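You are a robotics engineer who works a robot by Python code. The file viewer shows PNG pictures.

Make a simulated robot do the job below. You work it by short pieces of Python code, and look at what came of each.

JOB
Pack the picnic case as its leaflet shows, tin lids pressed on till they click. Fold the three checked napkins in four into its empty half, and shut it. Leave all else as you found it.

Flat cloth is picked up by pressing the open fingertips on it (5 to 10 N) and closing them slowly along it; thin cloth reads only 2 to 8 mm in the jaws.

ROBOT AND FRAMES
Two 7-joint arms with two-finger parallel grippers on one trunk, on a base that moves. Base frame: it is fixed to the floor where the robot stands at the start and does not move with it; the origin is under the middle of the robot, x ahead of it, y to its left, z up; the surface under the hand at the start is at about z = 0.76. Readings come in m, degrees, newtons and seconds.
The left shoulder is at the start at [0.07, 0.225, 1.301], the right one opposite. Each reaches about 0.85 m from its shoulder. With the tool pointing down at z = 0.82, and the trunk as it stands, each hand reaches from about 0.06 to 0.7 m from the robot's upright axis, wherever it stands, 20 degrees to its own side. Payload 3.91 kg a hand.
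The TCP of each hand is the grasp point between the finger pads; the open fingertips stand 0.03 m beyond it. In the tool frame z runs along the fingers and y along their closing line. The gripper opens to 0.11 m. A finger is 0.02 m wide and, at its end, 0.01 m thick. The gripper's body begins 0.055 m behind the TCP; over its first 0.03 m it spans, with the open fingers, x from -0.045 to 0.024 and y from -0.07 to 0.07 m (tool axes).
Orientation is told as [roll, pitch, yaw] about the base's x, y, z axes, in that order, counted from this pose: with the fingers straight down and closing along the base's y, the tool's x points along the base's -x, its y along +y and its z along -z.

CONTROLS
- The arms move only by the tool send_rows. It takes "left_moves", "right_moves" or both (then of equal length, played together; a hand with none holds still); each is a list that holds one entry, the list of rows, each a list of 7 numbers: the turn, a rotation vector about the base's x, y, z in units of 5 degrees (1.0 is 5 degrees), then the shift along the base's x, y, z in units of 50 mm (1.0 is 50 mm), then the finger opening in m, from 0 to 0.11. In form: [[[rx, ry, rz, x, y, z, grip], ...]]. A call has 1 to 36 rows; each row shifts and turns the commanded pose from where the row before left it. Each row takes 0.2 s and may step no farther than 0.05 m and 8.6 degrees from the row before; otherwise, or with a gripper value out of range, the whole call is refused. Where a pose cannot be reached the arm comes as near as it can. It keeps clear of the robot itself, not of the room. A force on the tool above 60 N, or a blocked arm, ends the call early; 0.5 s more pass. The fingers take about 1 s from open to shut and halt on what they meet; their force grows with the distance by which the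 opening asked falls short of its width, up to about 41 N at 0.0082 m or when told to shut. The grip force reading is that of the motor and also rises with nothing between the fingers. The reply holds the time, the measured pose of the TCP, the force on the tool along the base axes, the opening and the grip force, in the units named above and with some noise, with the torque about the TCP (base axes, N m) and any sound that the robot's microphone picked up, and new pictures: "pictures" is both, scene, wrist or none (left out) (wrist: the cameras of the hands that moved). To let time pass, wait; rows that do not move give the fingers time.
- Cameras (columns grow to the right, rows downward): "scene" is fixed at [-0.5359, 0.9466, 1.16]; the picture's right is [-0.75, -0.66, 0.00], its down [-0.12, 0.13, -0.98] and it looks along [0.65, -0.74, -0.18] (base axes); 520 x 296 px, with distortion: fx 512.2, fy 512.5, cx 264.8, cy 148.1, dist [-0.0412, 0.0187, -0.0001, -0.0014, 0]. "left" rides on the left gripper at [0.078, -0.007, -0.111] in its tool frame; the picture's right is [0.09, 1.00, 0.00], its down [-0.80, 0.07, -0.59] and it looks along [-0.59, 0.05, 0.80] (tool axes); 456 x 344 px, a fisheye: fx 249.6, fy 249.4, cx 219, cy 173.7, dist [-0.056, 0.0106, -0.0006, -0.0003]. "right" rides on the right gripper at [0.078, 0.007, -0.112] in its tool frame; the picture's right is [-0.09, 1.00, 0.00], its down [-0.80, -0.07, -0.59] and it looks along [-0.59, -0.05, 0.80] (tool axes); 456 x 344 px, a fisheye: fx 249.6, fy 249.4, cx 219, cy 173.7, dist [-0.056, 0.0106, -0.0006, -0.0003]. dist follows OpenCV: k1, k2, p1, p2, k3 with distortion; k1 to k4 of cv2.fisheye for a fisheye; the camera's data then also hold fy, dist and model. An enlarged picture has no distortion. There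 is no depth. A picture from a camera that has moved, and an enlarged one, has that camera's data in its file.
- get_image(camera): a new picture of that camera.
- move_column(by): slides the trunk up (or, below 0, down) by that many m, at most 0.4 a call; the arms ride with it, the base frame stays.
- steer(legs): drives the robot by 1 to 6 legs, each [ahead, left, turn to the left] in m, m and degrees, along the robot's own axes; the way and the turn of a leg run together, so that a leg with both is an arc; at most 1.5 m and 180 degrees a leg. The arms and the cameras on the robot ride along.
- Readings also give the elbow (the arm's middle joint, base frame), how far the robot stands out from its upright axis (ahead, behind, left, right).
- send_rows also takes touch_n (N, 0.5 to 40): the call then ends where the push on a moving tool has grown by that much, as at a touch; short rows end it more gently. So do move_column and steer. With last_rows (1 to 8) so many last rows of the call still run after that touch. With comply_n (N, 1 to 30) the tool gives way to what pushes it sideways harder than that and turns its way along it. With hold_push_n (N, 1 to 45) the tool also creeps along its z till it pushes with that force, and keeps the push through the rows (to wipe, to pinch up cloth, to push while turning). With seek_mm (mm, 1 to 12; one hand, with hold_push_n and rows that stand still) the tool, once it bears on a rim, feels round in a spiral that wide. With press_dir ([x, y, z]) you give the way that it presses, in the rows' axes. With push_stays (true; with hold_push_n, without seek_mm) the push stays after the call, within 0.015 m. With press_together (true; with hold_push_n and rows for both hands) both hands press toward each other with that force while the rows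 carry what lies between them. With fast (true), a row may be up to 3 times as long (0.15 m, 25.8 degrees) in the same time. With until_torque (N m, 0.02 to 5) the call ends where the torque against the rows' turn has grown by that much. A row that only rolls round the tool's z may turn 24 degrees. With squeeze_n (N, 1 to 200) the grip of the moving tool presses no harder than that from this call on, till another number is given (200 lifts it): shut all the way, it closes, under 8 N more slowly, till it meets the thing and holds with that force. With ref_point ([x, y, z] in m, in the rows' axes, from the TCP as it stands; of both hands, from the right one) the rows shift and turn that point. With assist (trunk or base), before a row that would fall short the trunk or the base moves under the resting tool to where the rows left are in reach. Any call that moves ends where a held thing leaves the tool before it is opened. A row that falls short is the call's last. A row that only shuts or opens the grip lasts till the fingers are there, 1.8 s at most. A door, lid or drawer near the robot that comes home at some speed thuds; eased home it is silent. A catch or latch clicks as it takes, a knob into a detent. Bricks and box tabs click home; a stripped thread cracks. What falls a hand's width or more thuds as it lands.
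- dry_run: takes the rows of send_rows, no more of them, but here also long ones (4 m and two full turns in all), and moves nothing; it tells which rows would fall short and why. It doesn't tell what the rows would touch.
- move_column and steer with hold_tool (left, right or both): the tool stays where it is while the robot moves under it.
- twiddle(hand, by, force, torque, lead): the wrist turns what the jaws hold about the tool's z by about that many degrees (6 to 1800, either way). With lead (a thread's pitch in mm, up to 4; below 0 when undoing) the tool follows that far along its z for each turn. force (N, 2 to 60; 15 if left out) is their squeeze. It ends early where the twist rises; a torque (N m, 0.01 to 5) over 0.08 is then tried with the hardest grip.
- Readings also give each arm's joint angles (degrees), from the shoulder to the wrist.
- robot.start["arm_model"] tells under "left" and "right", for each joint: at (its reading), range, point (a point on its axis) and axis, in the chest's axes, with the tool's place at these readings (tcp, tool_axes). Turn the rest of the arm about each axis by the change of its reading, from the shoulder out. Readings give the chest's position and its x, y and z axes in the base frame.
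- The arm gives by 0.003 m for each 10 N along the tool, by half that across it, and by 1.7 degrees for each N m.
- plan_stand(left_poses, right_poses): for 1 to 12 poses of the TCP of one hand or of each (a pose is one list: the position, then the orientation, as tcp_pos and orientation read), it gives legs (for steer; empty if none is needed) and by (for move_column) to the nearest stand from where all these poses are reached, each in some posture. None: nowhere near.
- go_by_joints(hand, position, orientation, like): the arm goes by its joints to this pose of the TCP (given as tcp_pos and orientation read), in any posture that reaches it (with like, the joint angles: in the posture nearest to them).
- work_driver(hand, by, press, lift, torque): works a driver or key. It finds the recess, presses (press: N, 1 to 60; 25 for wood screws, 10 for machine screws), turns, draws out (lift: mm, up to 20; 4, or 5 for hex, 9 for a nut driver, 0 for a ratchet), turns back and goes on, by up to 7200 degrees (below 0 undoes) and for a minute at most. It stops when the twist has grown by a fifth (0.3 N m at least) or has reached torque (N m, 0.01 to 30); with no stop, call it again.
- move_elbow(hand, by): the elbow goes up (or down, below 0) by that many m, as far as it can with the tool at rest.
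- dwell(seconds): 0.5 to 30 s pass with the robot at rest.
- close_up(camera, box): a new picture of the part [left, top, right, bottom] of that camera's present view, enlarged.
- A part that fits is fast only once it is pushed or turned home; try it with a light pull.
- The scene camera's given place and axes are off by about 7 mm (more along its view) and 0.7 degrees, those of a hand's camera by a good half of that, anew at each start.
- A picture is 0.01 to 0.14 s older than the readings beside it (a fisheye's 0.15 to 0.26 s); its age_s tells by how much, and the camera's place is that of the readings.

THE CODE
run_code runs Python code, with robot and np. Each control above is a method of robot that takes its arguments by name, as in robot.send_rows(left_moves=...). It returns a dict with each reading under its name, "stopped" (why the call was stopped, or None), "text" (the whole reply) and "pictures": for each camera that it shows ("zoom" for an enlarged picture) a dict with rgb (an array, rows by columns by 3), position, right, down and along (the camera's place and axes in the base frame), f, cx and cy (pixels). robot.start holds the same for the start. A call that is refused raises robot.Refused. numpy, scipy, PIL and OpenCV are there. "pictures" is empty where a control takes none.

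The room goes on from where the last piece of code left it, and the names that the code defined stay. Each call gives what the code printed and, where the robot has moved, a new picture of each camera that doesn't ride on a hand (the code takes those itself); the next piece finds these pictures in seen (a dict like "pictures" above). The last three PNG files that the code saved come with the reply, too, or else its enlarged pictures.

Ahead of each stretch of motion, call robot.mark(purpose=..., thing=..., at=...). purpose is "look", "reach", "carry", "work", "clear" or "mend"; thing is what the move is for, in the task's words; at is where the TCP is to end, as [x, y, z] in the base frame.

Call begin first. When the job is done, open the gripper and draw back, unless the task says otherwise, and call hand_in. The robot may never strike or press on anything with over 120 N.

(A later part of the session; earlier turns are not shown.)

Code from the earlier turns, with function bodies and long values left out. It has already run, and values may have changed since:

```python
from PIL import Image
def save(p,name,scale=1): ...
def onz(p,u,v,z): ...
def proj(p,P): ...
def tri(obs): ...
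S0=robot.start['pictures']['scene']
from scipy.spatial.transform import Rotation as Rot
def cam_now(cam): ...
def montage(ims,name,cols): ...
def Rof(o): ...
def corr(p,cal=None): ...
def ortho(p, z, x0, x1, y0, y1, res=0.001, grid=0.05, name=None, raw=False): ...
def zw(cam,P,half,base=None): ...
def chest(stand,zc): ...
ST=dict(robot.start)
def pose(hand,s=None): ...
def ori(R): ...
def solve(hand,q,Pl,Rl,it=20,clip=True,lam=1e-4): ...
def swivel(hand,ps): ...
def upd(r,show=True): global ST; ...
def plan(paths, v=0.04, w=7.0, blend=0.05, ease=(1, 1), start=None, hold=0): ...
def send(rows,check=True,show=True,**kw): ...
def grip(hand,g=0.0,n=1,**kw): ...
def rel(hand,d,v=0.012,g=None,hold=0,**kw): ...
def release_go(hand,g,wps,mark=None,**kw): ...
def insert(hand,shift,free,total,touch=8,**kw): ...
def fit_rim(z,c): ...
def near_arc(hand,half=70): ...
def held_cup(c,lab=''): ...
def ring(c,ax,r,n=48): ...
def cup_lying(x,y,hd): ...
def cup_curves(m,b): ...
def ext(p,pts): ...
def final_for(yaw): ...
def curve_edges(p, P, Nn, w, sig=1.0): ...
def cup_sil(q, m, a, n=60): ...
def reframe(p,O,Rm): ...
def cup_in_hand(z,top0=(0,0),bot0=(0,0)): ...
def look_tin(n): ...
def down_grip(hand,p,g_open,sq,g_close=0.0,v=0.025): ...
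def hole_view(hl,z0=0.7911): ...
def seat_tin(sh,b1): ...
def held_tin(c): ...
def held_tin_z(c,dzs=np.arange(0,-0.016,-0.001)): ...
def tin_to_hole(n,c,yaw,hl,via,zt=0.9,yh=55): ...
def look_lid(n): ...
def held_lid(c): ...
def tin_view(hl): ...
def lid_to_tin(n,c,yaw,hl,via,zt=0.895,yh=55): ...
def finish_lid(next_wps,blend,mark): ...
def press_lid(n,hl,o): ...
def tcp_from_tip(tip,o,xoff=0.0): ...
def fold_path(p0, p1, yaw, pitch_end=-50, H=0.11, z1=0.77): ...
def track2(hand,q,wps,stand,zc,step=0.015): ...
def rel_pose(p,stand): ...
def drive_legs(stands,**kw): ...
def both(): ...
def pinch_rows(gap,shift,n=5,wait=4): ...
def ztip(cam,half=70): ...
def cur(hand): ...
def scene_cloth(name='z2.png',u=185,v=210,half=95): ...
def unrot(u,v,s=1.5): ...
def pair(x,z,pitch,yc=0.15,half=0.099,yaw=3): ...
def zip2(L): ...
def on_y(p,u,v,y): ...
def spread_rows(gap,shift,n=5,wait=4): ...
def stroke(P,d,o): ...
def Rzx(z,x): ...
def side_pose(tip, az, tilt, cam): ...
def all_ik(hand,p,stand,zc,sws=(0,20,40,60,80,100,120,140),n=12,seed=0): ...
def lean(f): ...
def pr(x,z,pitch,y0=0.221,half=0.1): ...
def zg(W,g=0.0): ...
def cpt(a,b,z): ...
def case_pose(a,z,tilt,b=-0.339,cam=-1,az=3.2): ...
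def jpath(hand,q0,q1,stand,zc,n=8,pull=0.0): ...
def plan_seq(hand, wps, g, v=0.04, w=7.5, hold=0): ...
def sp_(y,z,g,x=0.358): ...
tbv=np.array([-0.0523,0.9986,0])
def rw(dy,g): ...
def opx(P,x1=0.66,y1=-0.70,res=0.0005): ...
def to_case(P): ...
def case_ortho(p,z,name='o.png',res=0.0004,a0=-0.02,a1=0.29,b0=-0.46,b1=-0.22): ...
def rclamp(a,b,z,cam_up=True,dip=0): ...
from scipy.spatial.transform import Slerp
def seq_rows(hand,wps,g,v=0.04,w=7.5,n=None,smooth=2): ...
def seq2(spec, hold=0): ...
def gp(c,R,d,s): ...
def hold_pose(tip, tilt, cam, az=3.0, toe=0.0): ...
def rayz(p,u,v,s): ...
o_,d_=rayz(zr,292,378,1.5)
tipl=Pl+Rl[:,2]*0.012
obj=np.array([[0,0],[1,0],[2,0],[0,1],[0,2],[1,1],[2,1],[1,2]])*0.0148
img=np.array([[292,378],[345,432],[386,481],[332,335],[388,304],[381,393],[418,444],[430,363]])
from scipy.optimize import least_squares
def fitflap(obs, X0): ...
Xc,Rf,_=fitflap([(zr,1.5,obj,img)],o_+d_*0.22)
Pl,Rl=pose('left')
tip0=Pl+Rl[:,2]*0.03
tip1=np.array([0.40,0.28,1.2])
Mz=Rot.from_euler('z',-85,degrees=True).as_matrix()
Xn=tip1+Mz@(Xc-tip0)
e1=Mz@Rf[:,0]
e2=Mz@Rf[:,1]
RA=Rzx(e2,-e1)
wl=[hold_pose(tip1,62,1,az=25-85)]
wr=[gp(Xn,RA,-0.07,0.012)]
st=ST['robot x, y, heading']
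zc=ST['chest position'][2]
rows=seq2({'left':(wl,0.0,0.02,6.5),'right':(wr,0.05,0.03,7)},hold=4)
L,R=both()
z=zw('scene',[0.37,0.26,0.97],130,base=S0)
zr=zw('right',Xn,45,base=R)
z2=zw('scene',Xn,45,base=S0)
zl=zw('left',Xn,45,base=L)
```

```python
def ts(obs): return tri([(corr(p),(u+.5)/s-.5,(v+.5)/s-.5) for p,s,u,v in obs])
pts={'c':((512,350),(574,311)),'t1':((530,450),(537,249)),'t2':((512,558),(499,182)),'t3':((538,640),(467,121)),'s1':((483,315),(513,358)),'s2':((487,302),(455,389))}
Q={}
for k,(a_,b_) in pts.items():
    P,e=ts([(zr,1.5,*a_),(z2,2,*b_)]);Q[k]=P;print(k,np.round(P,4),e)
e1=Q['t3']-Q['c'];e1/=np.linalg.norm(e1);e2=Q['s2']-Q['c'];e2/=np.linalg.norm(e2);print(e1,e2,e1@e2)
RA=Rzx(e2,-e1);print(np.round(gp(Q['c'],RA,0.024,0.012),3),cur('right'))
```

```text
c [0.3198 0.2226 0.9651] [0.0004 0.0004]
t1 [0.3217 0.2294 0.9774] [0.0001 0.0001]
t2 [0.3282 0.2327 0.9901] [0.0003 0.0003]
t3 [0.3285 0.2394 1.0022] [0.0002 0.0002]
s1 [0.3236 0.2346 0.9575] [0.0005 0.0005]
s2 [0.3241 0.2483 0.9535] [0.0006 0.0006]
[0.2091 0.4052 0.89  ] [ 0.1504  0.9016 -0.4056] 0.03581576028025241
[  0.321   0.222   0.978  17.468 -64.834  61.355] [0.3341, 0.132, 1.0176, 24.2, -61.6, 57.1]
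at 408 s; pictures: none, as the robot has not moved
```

```python
robot.mark(purpose='reach',thing='red napkin',at=[0.321,0.222,0.978])
r=send({'right':seq_rows('right',[gp(Q['c'],RA,-0.025,0.012),gp(Q['c'],RA,0.024,0.012)],0.034,v=0.018)})
r=grip('right',0.0,n=2)
a=ztip('right',70);save(a,'a.png',1.5)
z2=zw('scene',Xn,70,base=S0);save(z2,'z2.png',2)
```

```text
t=410.6 stop=None
  left: [0.393, 0.2936, 1.2267] [27.7, -0.3, -150.0] F[-0.7, 0.9, 0.9] T[-0.23, 0.0, 0.05] open 0.0018 gf 40.8 q[117, 29, -126, 92, -37, 22, 8]
  right: [0.3202, 0.2212, 0.9782] [17.4, -64.5, 61.5] F[-2.5, -2.6, 1.9] T[-0.01, 0.06, -0.19] open 0.0359 gf 0.1 q[46, 37, -89, 76, -11, 24, 51] base [-0.1842, 0.1964, 4.2] zc 1.4384 ["right joints allow a turn about the tool's z of: [190.0, -260.0]", 'stops so far: 1']
t=412.0 stop=None
  left: [0.393, 0.2936, 1.2268] [27.7, -0.3, -150.0] F[-0.8, 0.9, 1.0] T[-0.24, -0.02, 0.06] open 0.0018 gf 41.5 q[117, 29, -126, 92, -37, 22, 8]
  right: [0.321, 0.2211, 0.9786] [17.5, -64.5, 61.4] F[-3.9, -2.6, 0.7] T[0.16, -0.05, -0.36] open 0.0018 gf 40.5 q[46, 37, -88, 75, -11, 24, 51] base [-0.1842, 0.1964, 4.2] zc 1.4384 ["right joints allow a turn about the tool's z of: [190.0, -260.0]", 'stops so far: 1']
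at 413 s; pictures: scene, a.png, z2.png
```

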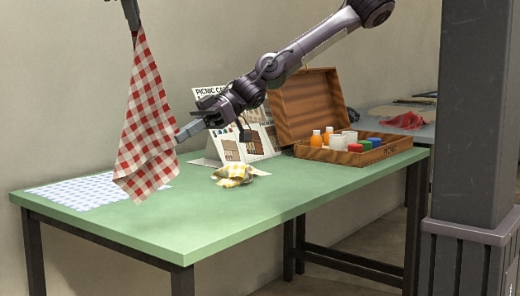

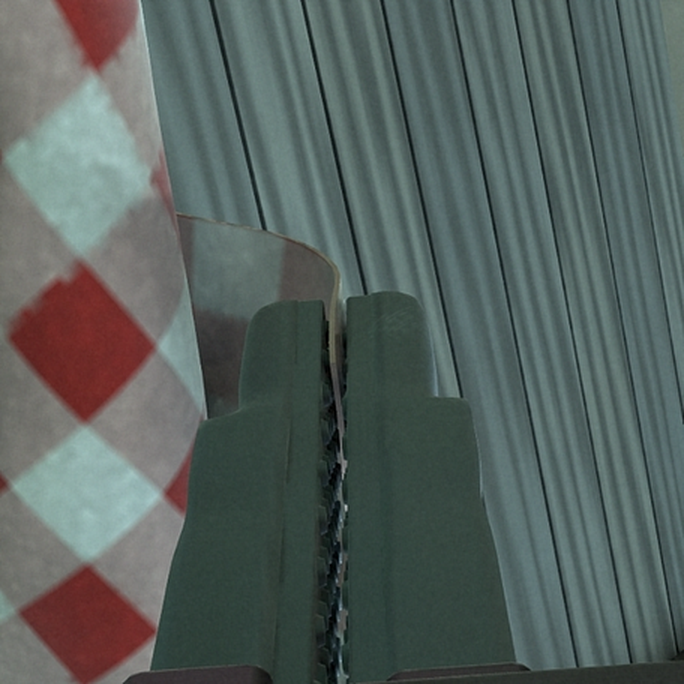

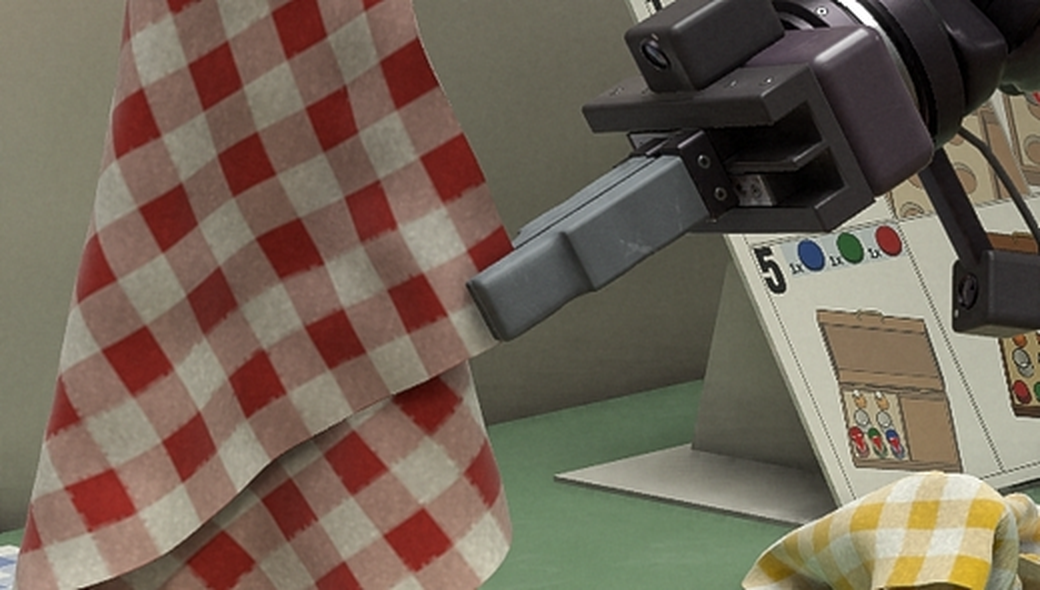

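```python
def pe(x,z,tilt,half=0.133,y0=0.222):
    c=np.array([x,y0+(x-0.33)*0.052]);b=tbv[:2]
    return hold_pose(list(c-b*half)+[z],tilt,-1),hold_pose(list(c+b*half)+[z],tilt,1)
H0=pe(0.235,1.085,68)
EW=[pe(0.195,1.035,68),pe(0.20,1.0,68),pe(0.265,0.995,70),pe(0.335,0.96,70),pe(0.39,0.915,66),pe(0.415,0.88,58),pe(0.375,0.855,48),pe(0.32,0.815,40),pe(0.285,0.778,35)]
st=ST['robot x, y, heading']
for zc in(1.438,1.36):
  for i,h_ in((0,'right'),(1,'left')):
    q1_,e0,*_=track2(h_,np.array(ST[h_+'_joint angles']),[H0[i]],st,zc)
    print(zc,h_,np.round(q1_),e0,track2(h_,q1_,[H0[i]]+[w[i] for w in EW],st,zc))
rows=seq2({'left':([H0[1]]+[w[1] for w in EW],0.0,0.045,8.4),'right':([H0[0]]+[w[0] for w in EW],0.0,0.045,8.4)})
print(len(rows['left']),robot.dry_run(left_moves=[rows['left'][:36]],right_moves=[rows['right'][:36]])['text'])
```

```text
1.438 right [ 80.  46. -96. 126. -79. -35.  79.] 0 (array([  44.9062,   15.3842, -142.8589,   60.4104,   31.9061,  -55.4489,
         27.8037]), 0, 4, (9, np.int64(3)), 15)
1.438 left [ 109.   31. -127.  126.  -58.  -24.   88.] 0 (array([  46.9626,   11.4407, -145.9935,   59.5533,   26.9264,  -56.227 ,
         32.9905]), 0, 1, (8, np.int64(3)), 11)
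1.36 right [ 99.  46. -99. 133. -83. -19.  87.] 0 (array([  57.8611,   22.4357, -146.    ,   83.0763,   37.2755,  -63.1255,
         19.8686]), 0, 1, (9, np.int64(3)), 22)
1.36 left [ 121.   34. -122.  132.  -64.  -11.   92.] 0 (array([  58.8741,   19.3429, -146.    ,   82.1205,   33.0452,  -63.1652,
         22.511 ]), 0, 1, (8, np.int64(3)), 16)
23 every row is in reach
at 413 s; pictures: scene
```

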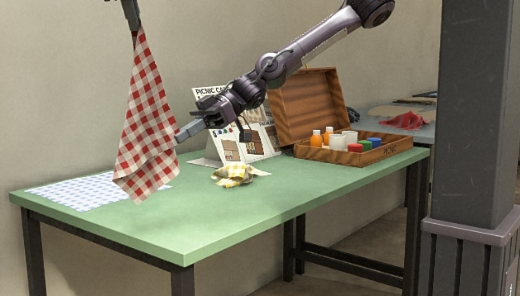

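```python
robot.mark(purpose='work',thing='red napkin',at=[0.22,0.22,1.11])
H0=pe(0.215,1.09,68)
def mid(hand,target,f,dz):
    P,R_=pose(hand);Rt=Rof(target[3:]);Rm=Slerp([0,1],Rot.from_matrix([R_,Rt]))([f]).as_matrix()[0]
    return list(P+(np.array(target[:3])-P)*f+[0,0,dz])+list(ori(Rm))
rows=seq2({'left':([mid('left',H0[1],0.5,0.02),H0[1]],0.0,0.025,6),'right':([mid('right',H0[0],0.5,0.045),H0[0]],0.0,0.025,6)},hold=3)
r=send(rows)
L,R=both();montage([Image.fromarray(L['rgb']),Image.fromarray(R['rgb'])],'m.png',2)
z=zw('scene',[0.22,0.22,0.94],170,base=S0);save(z,'z.png',2)
```

```text
t=417.4 stop=None
  left: [0.1979, 0.347, 1.1171] [22.1, 0.4, -87.1] F[1.1, -1.0, 0.1] T[0.07, 0.15, -0.02] open 0.0018 gf 41.2 q[110, 31, -128, 131, -60, -26, 92]
  right: [0.2106, 0.0825, 1.1187] [-22.2, -0.4, 93.0] F[-0.8, 1.6, 0.8] T[-0.13, -0.03, -0.21] open 0.0018 gf 41.4 q[85, 45, -101, 132, -79, -34, 86] base [-0.1842, 0.1964, 4.2] zc 1.4382 ["left joints allow a turn about the tool's z of: [270.0, -80.0]", "right joints allow a turn about the tool's z of: [80.0, -270.0]", 'stops so far: 1']
at 418 s; pictures: scene, m.png, z.png
```

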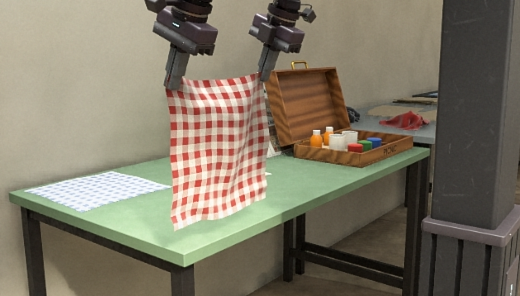

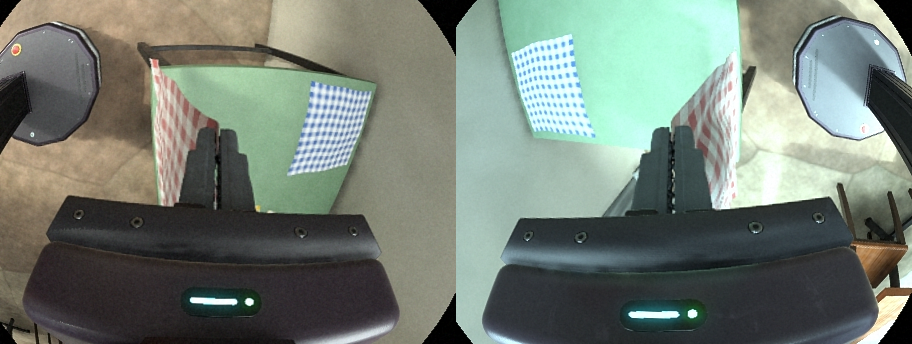

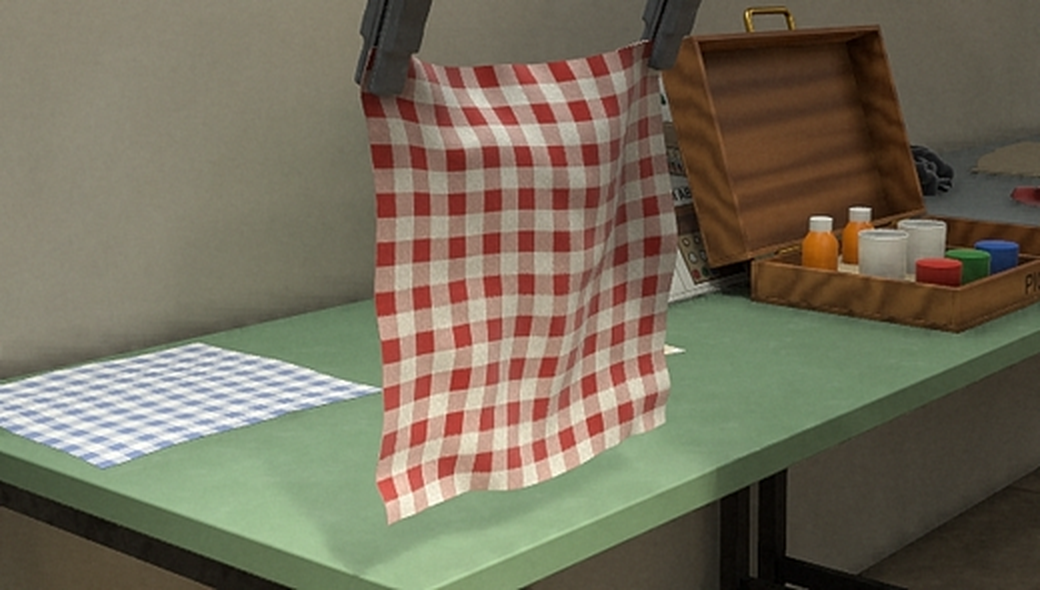

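```python
robot.mark(purpose='work',thing='red napkin',at=[0.38,0.225,0.94])
def run2(W,v=0.02,w=6,hold=2,blend=0.03,g=0.0):
    P={'right':[list(a)+[g] for a,b in W],'left':[list(b)+[g] for a,b in W]}
    return send(plan(P,v=v,w=w,blend=blend,hold=hold))
r=run2([pe(0.187,1.045,68,half=.134),pe(0.192,1.003,68,half=.134),pe(0.265,0.995,70,half=.134),pe(0.335,0.958,70,half=.134),pe(0.39,0.912,66,half=.134)])
L,R=both();montage([Image.fromarray(L['rgb']),Image.fromarray(R['rgb'])],'m.png',2)
z=scene_cloth('z2.png',u=185,v=205,half=110)
a=ortho(L,0.762,0.19,0.46,0.20,0.42,res=0.0004,grid=0.02);b=ortho(R,0.762,0.19,0.46,0.02,0.24,res=0.0004,grid=0.02)
montage([a,b],'o.png',2)
```

```text
t=422.0 stop=None
  left: [0.3699, 0.3578, 0.9396] [24.2, -0.1, -86.9] F[-0.4, -0.6, 0.2] T[0.21, 0.04, 0.03] open 0.0018 gf 40.8 q[78, 22, -123, 77, -36, -23, 52]
  right: [0.3841, 0.0906, 0.9388] [-23.8, 0.2, 93.1] F[-2.0, -0.5, 1.5] T[-0.03, -0.06, -0.06] open 0.0018 gf 41.0 q[72, 29, -112, 78, -40, -28, 45] base [-0.1842, 0.1964, 4.2] zc 1.4382 ["left joints allow a turn about the tool's z of: [240.0, -270.0]", "right joints allow a turn about the tool's z of: [270.0, -240.0]", 'stops so far: 1']
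at 423 s; pictures: scene, m.png, z2.png, o.png
```

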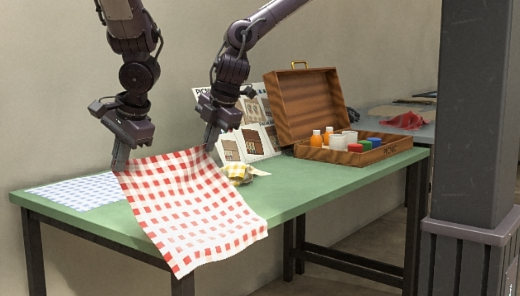

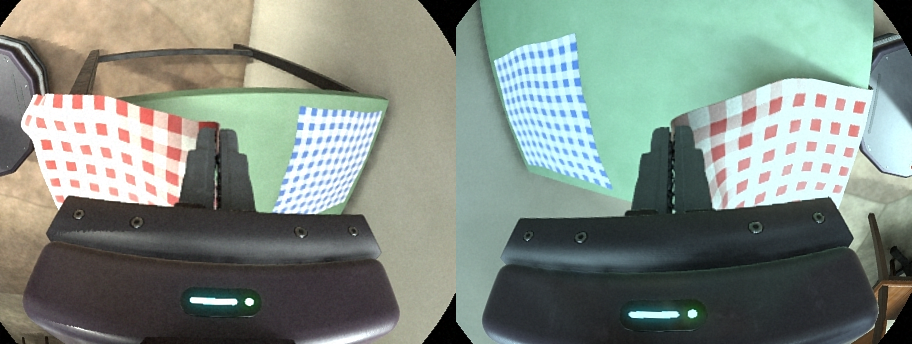

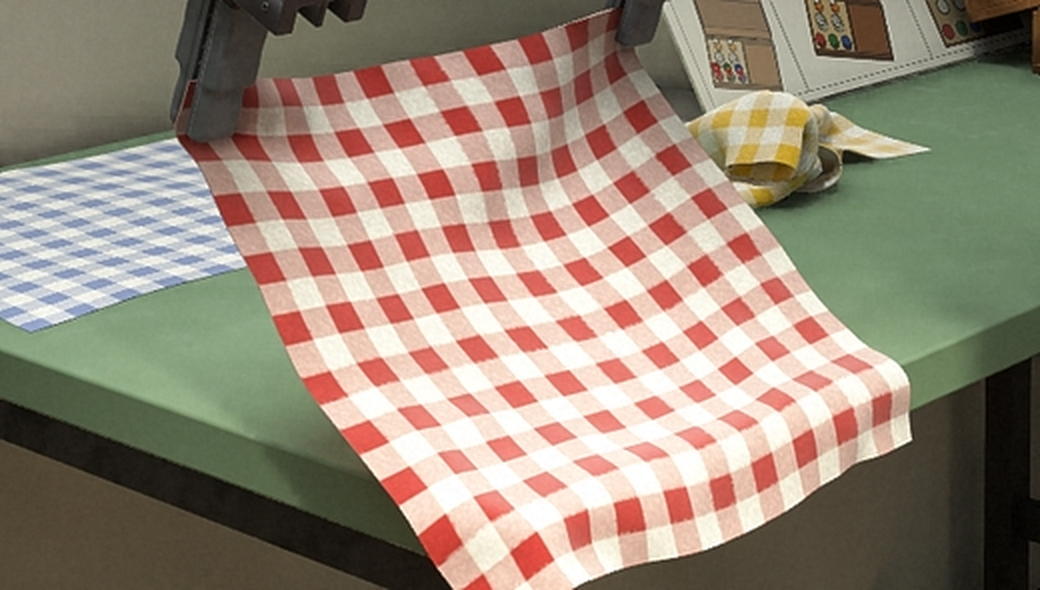

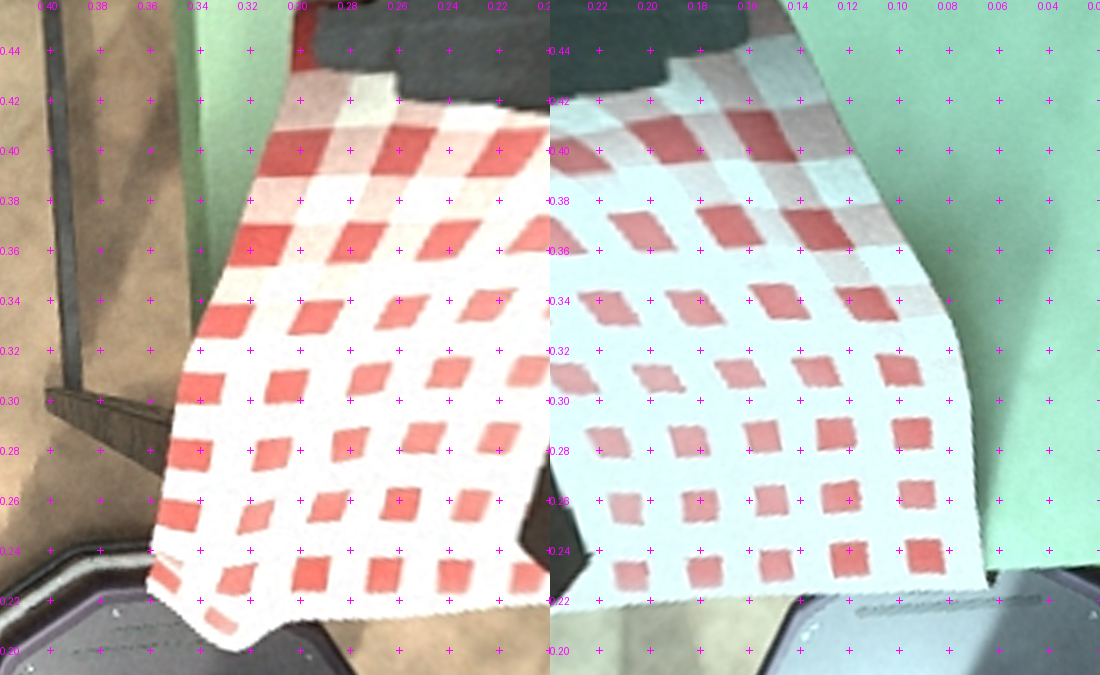

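```python
r=run2([pe(0.43,0.897,62,half=.134)],v=0.014)
L,R=both()
z=scene_cloth('z2.png',u=185,v=215,half=110)
a=ortho(L,0.762,0.19,0.46,0.20,0.42,res=0.0004,grid=0.02);b=ortho(R,0.762,0.19,0.46,0.02,0.24,res=0.0004,grid=0.02)
montage([a,b],'o.png',2)
```

```text
t=424.4 stop=None
  left: [0.4097, 0.361, 0.9233] [27.7, -0.2, -87.1] F[-0.2, -0.8, 0.1] T[0.11, 0.06, -0.01] open 0.0018 gf 41.3 q[74, 18, -123, 66, -31, -21, 48]
  right: [0.4234, 0.0932, 0.9229] [-28.0, -0.1, 93.0] F[-3.5, 0.5, 2.4] T[-0.09, -0.11, -0.21] open 0.0018 gf 41.3 q[69, 24, -113, 68, -33, -26, 41] base [-0.1842, 0.1964, 4.2] zc 1.4383 ["left joints allow a turn about the tool's z of: [240.0, -270.0]", "right joints allow a turn about the tool's z of: [270.0, -240.0]", 'stops so far: 1']
at 425 s; pictures: scene, z2.png, o.png
```

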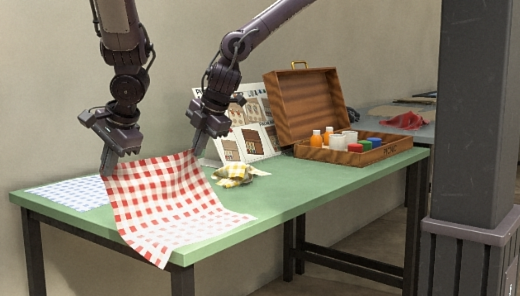

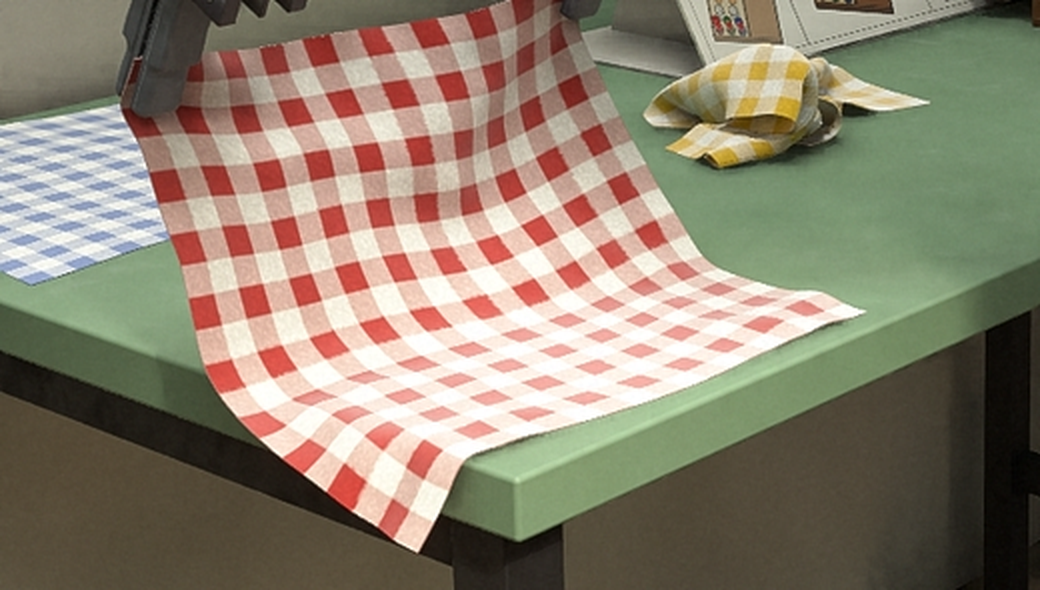

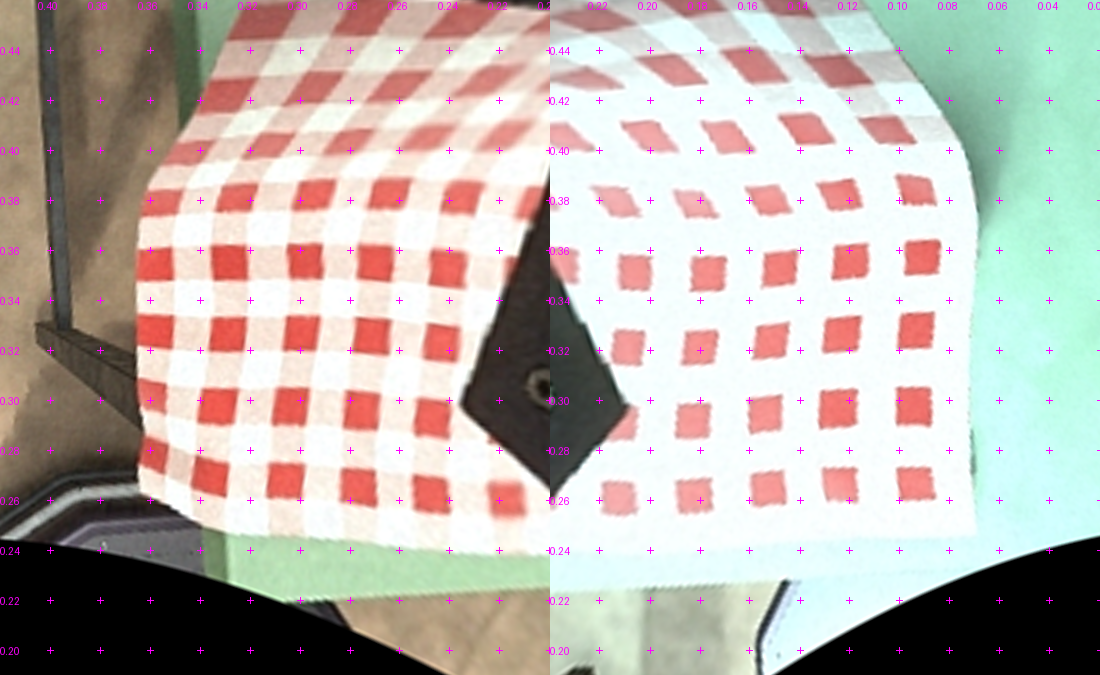

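```python
def pe2(x,z,tilt,yc,az,half=0.134):
    c=np.array([x,yc]);b=np.array([-np.sin(np.radians(az)),np.cos(np.radians(az))])
    return hold_pose(list(c-b*half)+[z],tilt,-1,az=az),hold_pose(list(c+b*half)+[z],tilt,1,az=az)
robot.mark(purpose='work',thing='red napkin',at=[0.243,0.218,0.79])
r=run2([pe2(0.415,0.868,54,0.223,2),pe2(0.36,0.852,44,0.22,1),pe2(0.305,0.818,34,0.218,0.5),pe2(0.274,0.786,27,0.217,0)],v=0.018)
L,R=both();montage([Image.fromarray(L['rgb']),Image.fromarray(R['rgb'])],'m.png',2)
z=scene_cloth('z2.png',u=185,v=225,half=100)
a=ortho(L,0.762,0.19,0.46,0.20,0.42,res=0.0004,grid=0.02);b=ortho(R,0.762,0.19,0.46,0.02,0.24,res=0.0004,grid=0.02)
montage([a,b],'o.png',2)
```

```text
t=427.9 stop=None
  left: [0.2461, 0.3504, 0.8001] [63.3, 0.1, -89.9] F[-0.9, -0.2, -1.5] T[0.11, -0.19, 0.07] open 0.0018 gf 41.2 q[31, 15, -129, 48, 54, -42, 1]
  right: [0.2465, 0.0829, 0.8005] [-62.9, 0.0, 90.0] F[-1.6, 0.2, 1.5] T[0.07, 0.25, 0.03] open 0.0018 gf 40.9 q[32, 14, -134, 51, 55, -54, 6] base [-0.1842, 0.1964, 4.2] zc 1.4388 ["left joints allow a turn about the tool's z of: [190.0, -270.0]", "right joints allow a turn about the tool's z of: [260.0, -190.0]", 'stops so far: 1']
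at 428 s; pictures: scene, m.png, z2.png, o.png
```

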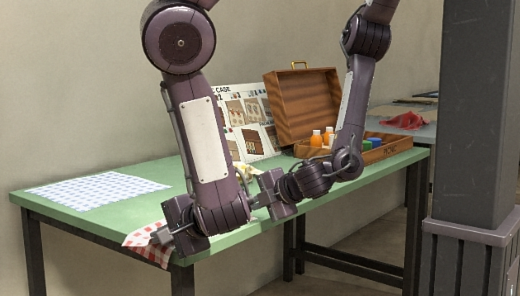

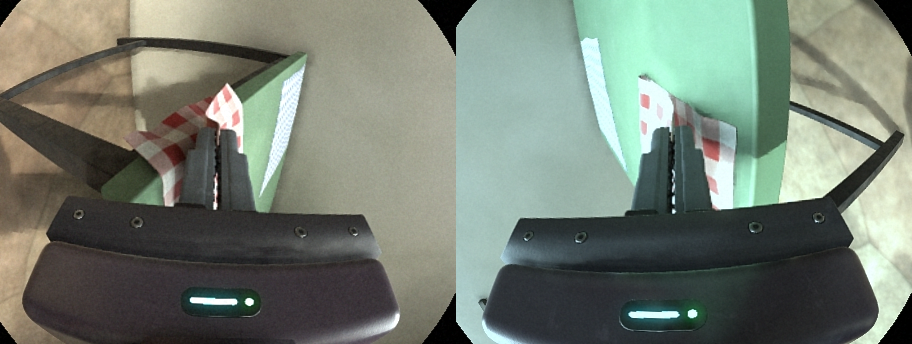

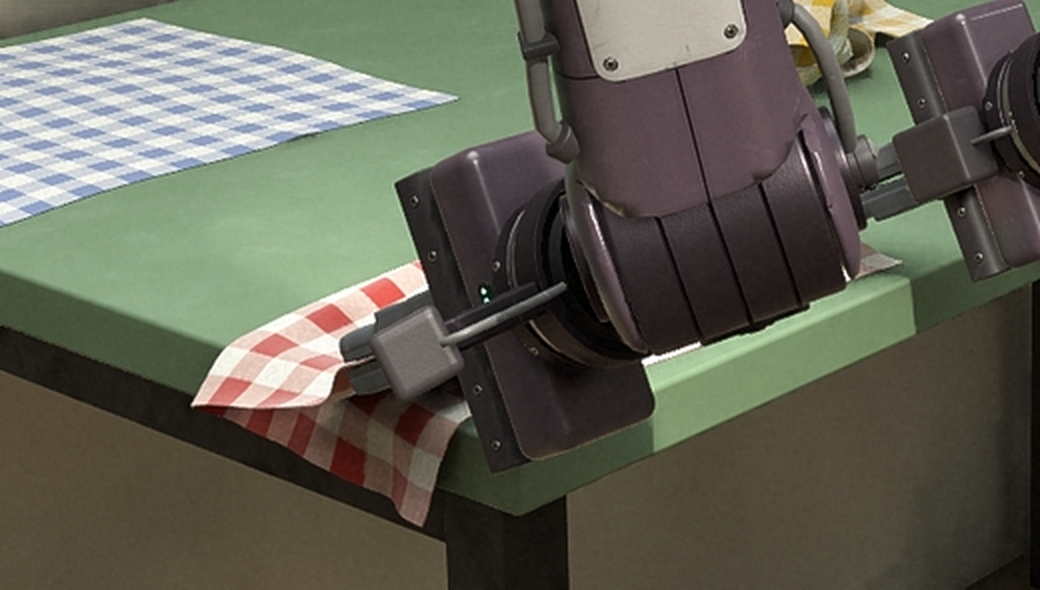

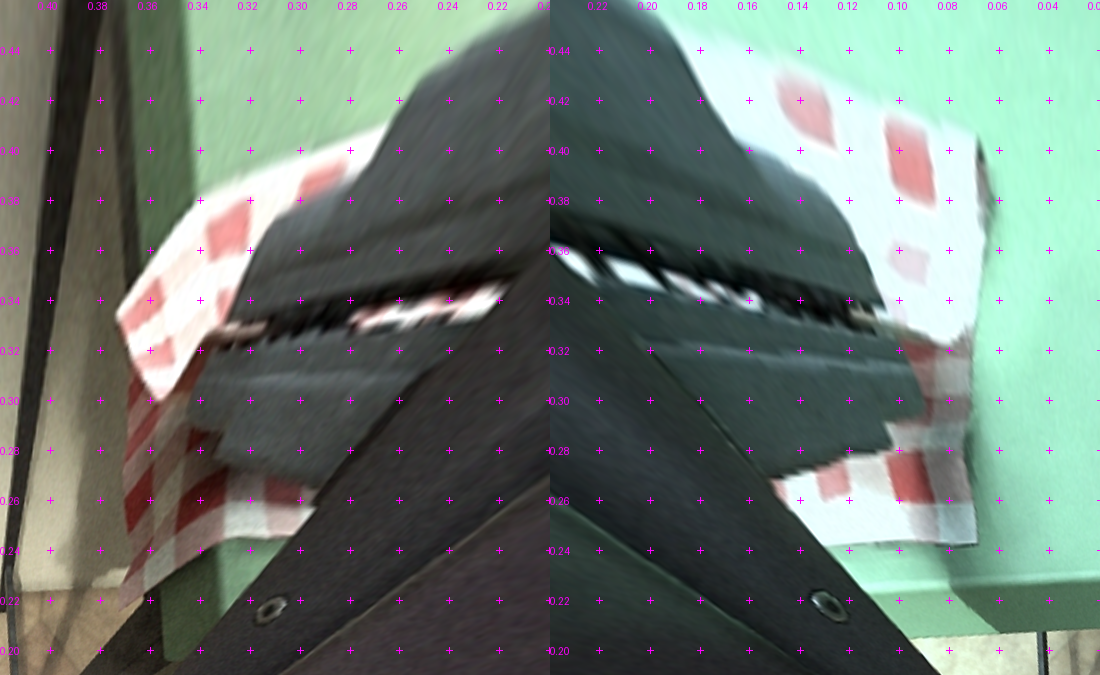

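```python
r=run2([pe2(0.267,0.7795,25,0.2165,0)],v=0.008,hold=0)
robot.mark(purpose='clear',thing='red napkin',at=[0.16,0.22,0.84])
r=send({'left':[[0,0,0,0,0,0,0.013]]*2,'right':[[0,0,0,0,0,0,0.013]]*2},check=False)
r=run2([pe2(0.232,0.784,25,0.2165,0),pe2(0.20,0.83,32,0.2165,0,half=0.145)],v=0.015,g=0.014,blend=0.02)
L,R=both();montage([Image.fromarray(L['rgb']),Image.fromarray(R['rgb'])],'m.png',2)
z=scene_cloth('z2.png',u=185,v=225,half=100)
a=ortho(L,0.763,0.19,0.46,0.20,0.42,res=0.0004,grid=0.02);b=ortho(R,0.763,0.19,0.46,0.02,0.24,res=0.0004,grid=0.02)
montage([a,b],'o.png',2)
```

```text
t=429.1 stop=None
  left: [0.2405, 0.3511, 0.7921] [64.9, 0.0, -90.2] F[-1.1, 0.1, -0.8] T[-0.09, -0.11, 0.08] open 0.0018 gf 40.8 q[26, 13, -126, 42, 56, -38, 0]
  right: [0.2404, 0.0827, 0.7912] [-65.1, 0.1, 90.0] F[-1.2, -0.2, 1.6] T[0.15, 0.33, -0.02] open 0.0018 gf 40.9 q[27, 12, -131, 43, 57, -51, 5] base [-0.1842, 0.1964, 4.2] zc 1.4388 ["left joints allow a turn about the tool's z of: [190.0, -270.0]", "right joints allow a turn about the tool's z of: [260.0, -190.0]", 'stops so far: 1']
t=430.1 stop=None
  left: [0.2406, 0.3505, 0.7924] [64.8, 0.0, -90.2] F[-1.2, 0.5, -1.1] T[-0.15, -0.13, 0.01] open 0.0127 gf 0.0 q[27, 13, -126, 42, 56, -38, 0]
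  right: [0.24, 0.0822, 0.7917] [-65.1, 0.1, 90.0] F[-0.4, 1.7, 0.8] T[-0.02, 0.28, -0.37] open 0.0127 gf 0.0 q[27, 12, -131, 43, 57, -51, 5] base [-0.1842, 0.1964, 4.2] zc 1.4388 ["left joints allow a turn about the tool's z of: [190.0, -270.0]", "right joints allow a turn about the tool's z of: [260.0, -190.0]", 'stops so far: 1']
t=432.2 stop=None
  left: [0.1743, 0.3625, 0.8453] [58.5, 0.0, -89.7] F[0.2, -2.0, -0.1] T[0.12, -0.09, 0.23] open 0.0127 gf 0.1 q[30, 29, -124, 75, 66, -43, -21]
  right: [0.1752, 0.0718, 0.8459] [-58.3, 0.0, 89.9] F[-1.4, -0.2, -0.1] T[0.17, 0.07, -0.38] open 0.0127 gf 0.1 q[24, 27, -120, 74, 73, -47, -25] base [-0.1842, 0.1964, 4.2] zc 1.4382 ["left joints allow a turn about the tool's z of: [160.0, -270.0]", "right joints allow a turn about the tool's z of: [260.0, -160.0]", 'stops so far: 1']
at 432 s; pictures: scene, m.png, z2.png, o.png
```

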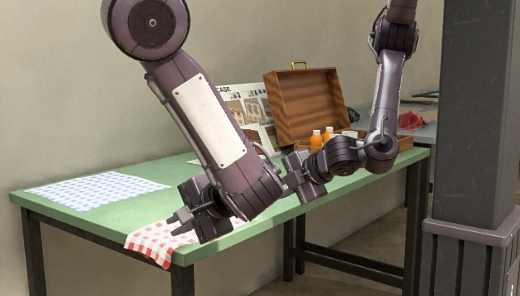

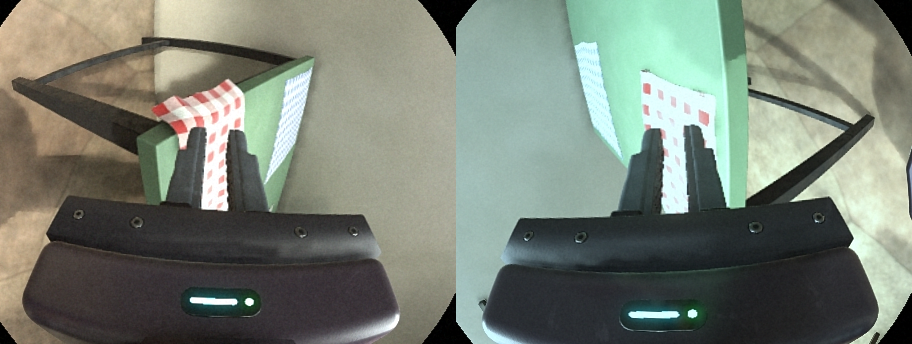

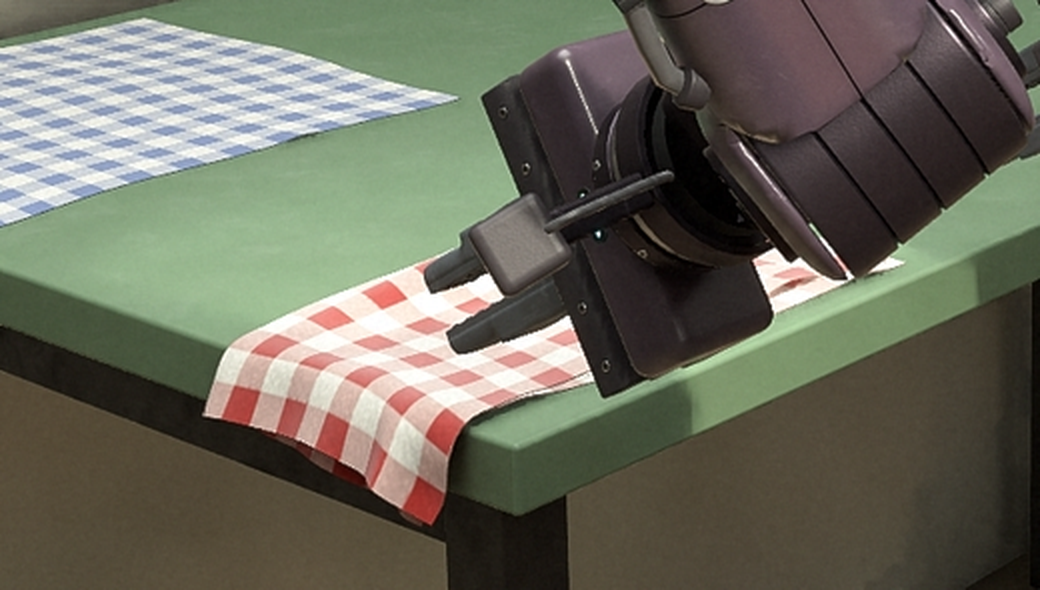

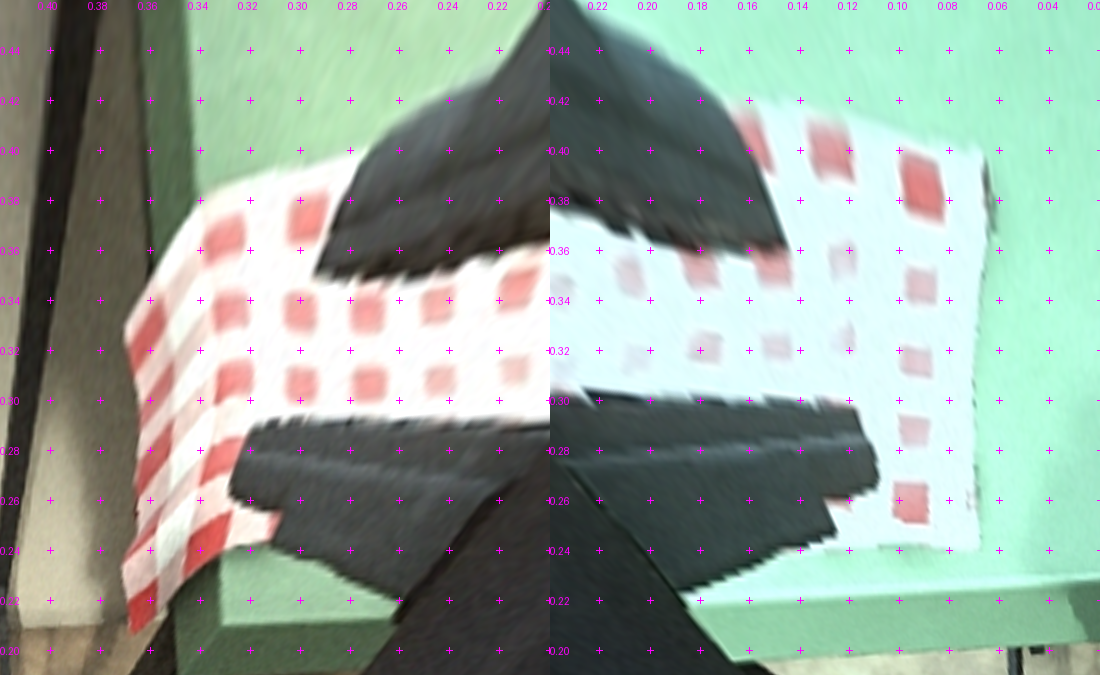

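```python
st=ST['robot x, y, heading'];zc=ST['chest position'][2]
for dz in(0.22,0.26,0.30):
    pre=side_pose([0.275,0.385,0.755+dz],-87,0,-1);print(dz,all_ik('left',pre,st,zc,sws=(60,80,100,120),n=6))
dz=0.28;pre=side_pose([0.275,0.385,0.755+dz],-87,0,-1)
ik=all_ik('left',pre,st,zc,sws=(95,),n=8);q1=np.array(ik[0][1],float);q0=np.array(ST['left_joint angles'])
W=jpath('left',q0,q1,st,zc,pull=0.05);W[-1]=pre
for p in W: print(np.round(p[:3],3),np.round(Rof(p[3:])[:,2],2))
parkR=hold_pose([0.33,-0.13,1.14],55,-1)
rows=seq2({'left':(W,0.066,0.045,8.4),'right':([hold_pose([0.22,0.02,0.95],42,-1),parkR],0.05,0.045,8)})
print(len(rows['left']),robot.dry_run(left_moves=[rows['left']],right_moves=[rows['right']])['text'],track2('left',q0,W,st,zc))
```

```text
0.22 [(80, [36, 27, -89, 26, 44, 93, 171], 1), (100, [40, 34, -93, 38, 19, 87, 148], 24), (120, [45, 31, -90, 32, -35, 89, 100], 25)]
0.26 [(60, [35, 26, -83, 24, 74, 98, -158], 9), (80, [37, 31, -92, 32, 68, 89, -166], 6), (100, [43, 39, -99, 47, 44, 81, 171], 1), (120, [49, 34, -86, 37, -61, 85, 80], 22)]
0.3 [(100, [47, 37, -110, 42, 79, 75, -157], 4)]
[0.207 0.355 0.877] [ 0.92 -0.17 -0.35]
[0.23  0.347 0.911] [ 0.92 -0.33 -0.18]
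[0.244 0.343 0.945] [ 0.87 -0.5  -0.03]
[0.253 0.343 0.976] [ 0.75 -0.65  0.08]
[0.26  0.349 1.001] [ 0.6  -0.79  0.14]
[0.265 0.362 1.019] [ 0.42 -0.89  0.14]
[0.27  0.382 1.03 ] [ 0.23 -0.97  0.09]
[0.273 0.415 1.035] [ 0.05 -1.   -0.  ]
27 every row is in reach (array([  39.6644,   32.1566,  -96.496 ,   33.8781,   77.8525,   85.438 ,
       -155.7979]), 0, 1, (2, np.int64(5)), 25)
at 432 s; pictures: scene
```

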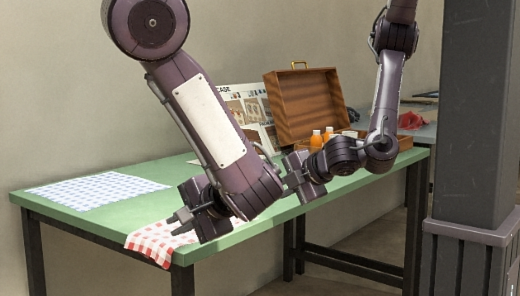

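```python
def ik_seed(hand,p,stand,zc,seed):
    c,Rc=chest(stand,zc);q,e,ps=solve(hand,np.array(seed,float),Rc.T@(np.array(p[:3])-c),Rc.T@Rof(p[3:6]),60);return q,e,swivel(hand,ps)
dz=0.26;pre=side_pose([0.275,0.385,0.755+dz],-87,0,-1)
q1,e,sw=ik_seed('left',pre,st,zc,[50,45,-88,55,-25,80,115]);print(np.round(q1),e,sw)
W=jpath('left',q0,q1,st,zc,pull=0.03);W[-1]=pre
for p in W: print(np.round(p[:3],3),np.round(Rof(p[3:])[:,2],2))
rows=seq2({'left':(W,0.066,0.045,8.4),'right':([hold_pose([0.22,0.02,0.95],42,-1),parkR],0.05,0.045,8)})
print(len(rows['left']),robot.dry_run(left_moves=[rows['left']],right_moves=[rows['right']])['text'],track2('left',q0,W,st,zc))
```

```text
[ 45.  43. -86.  53. -23.  80. 114.] 3.686844495430504e-05 106.37863456582956
[0.204 0.343 0.847] [ 0.85 -0.2  -0.48]
[0.221 0.328 0.845] [ 0.78 -0.4  -0.48]
[0.231 0.322 0.846] [ 0.67 -0.57 -0.48]
[0.237 0.326 0.855] [ 0.52 -0.71 -0.47]
[0.241 0.338 0.874] [ 0.37 -0.82 -0.43]
[0.248 0.357 0.907] [ 0.23 -0.91 -0.34]
[0.258 0.382 0.954] [ 0.12 -0.97 -0.2 ]
[0.273 0.415 1.015] [ 0.05 -1.   -0.  ]
23 every row is in reach (array([ 44.3507,  44.0186, -89.5792,  54.6024,  -7.3035,  80.1074,
       127.6773]), 0, 25, (1, np.int64(3)), 29)
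at 432 s; pictures: scene
```

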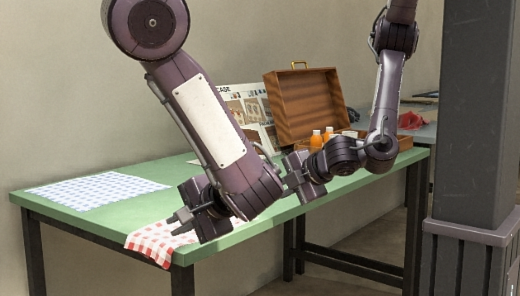

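```python
W2=[list(p) for p in W]
for i,p in enumerate(W2[:-1]): p[2]+=0.08*np.sin(np.pi*(i+1)/8)
rows=seq2({'left':(W2,0.066,0.045,8.4),'right':([hold_pose([0.22,0.02,0.95],42,-1),parkR],0.05,0.045,8)})
robot.mark(purpose='reach',thing='red napkin',at=[0.273,0.415,0.755])
r=send(rows)
if not r['stopped']: r=upd(robot.move_column(by=-0.26))
L=cam_now('left');L['cam']='left';save(L,'L.png',2)
zl=zw('left',[0.28,0.345,0.742],60,base=L);save(zl,'a.png',1.5)
z=zw('scene',[0.29,0.35,0.745],45,base=S0); save(z,'z.png',2)
```

```text
t=437.3 stop=None
  left: [0.2735, 0.4143, 1.0149] [-90.4, 0.2, 3.3] F[-2.4, 0.3, 2.6] T[0.33, 0.14, 0.56] open 0.0668 gf 0.1 q[44, 44, -88, 55, -10, 80, 125]
  right: [0.3128, -0.1318, 1.1641] [-35.0, -0.2, 93.1] F[-1.6, 0.1, -0.4] T[0.04, -0.04, -0.2] open 0.0486 gf 0.1 q[70, 91, -82, 124, -48, -24, 25] base [-0.1842, 0.1964, 4.2] zc 1.4387 ["left joints allow a turn about the tool's z of: [320.0, -100.0]", "right joints allow a turn about the tool's z of: [140.0, -190.0]", 'stops so far: 1']
t=441.0 stop=None
  left: [0.273, 0.4146, 0.7562] [-90.4, 0.1, 3.3] F[-2.1, -1.0, 2.4] T[0.25, 0.14, 0.69] open 0.0668 gf 0.1 q[44, 45, -89, 55, -8, 80, 127]
  right: [0.3124, -0.1321, 0.9047] [-35.0, -0.1, 93.0] F[-1.3, 1.1, 1.5] T[-0.16, 0.09, -0.15] open 0.0486 gf 0.0 q[66, 91, -78, 124, -48, -24, 25] base [-0.1842, 0.1964, 4.2] zc 1.1784 ['stops so far: 1']
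at 441 s; pictures: scene, L.png, a.png, z.png
```

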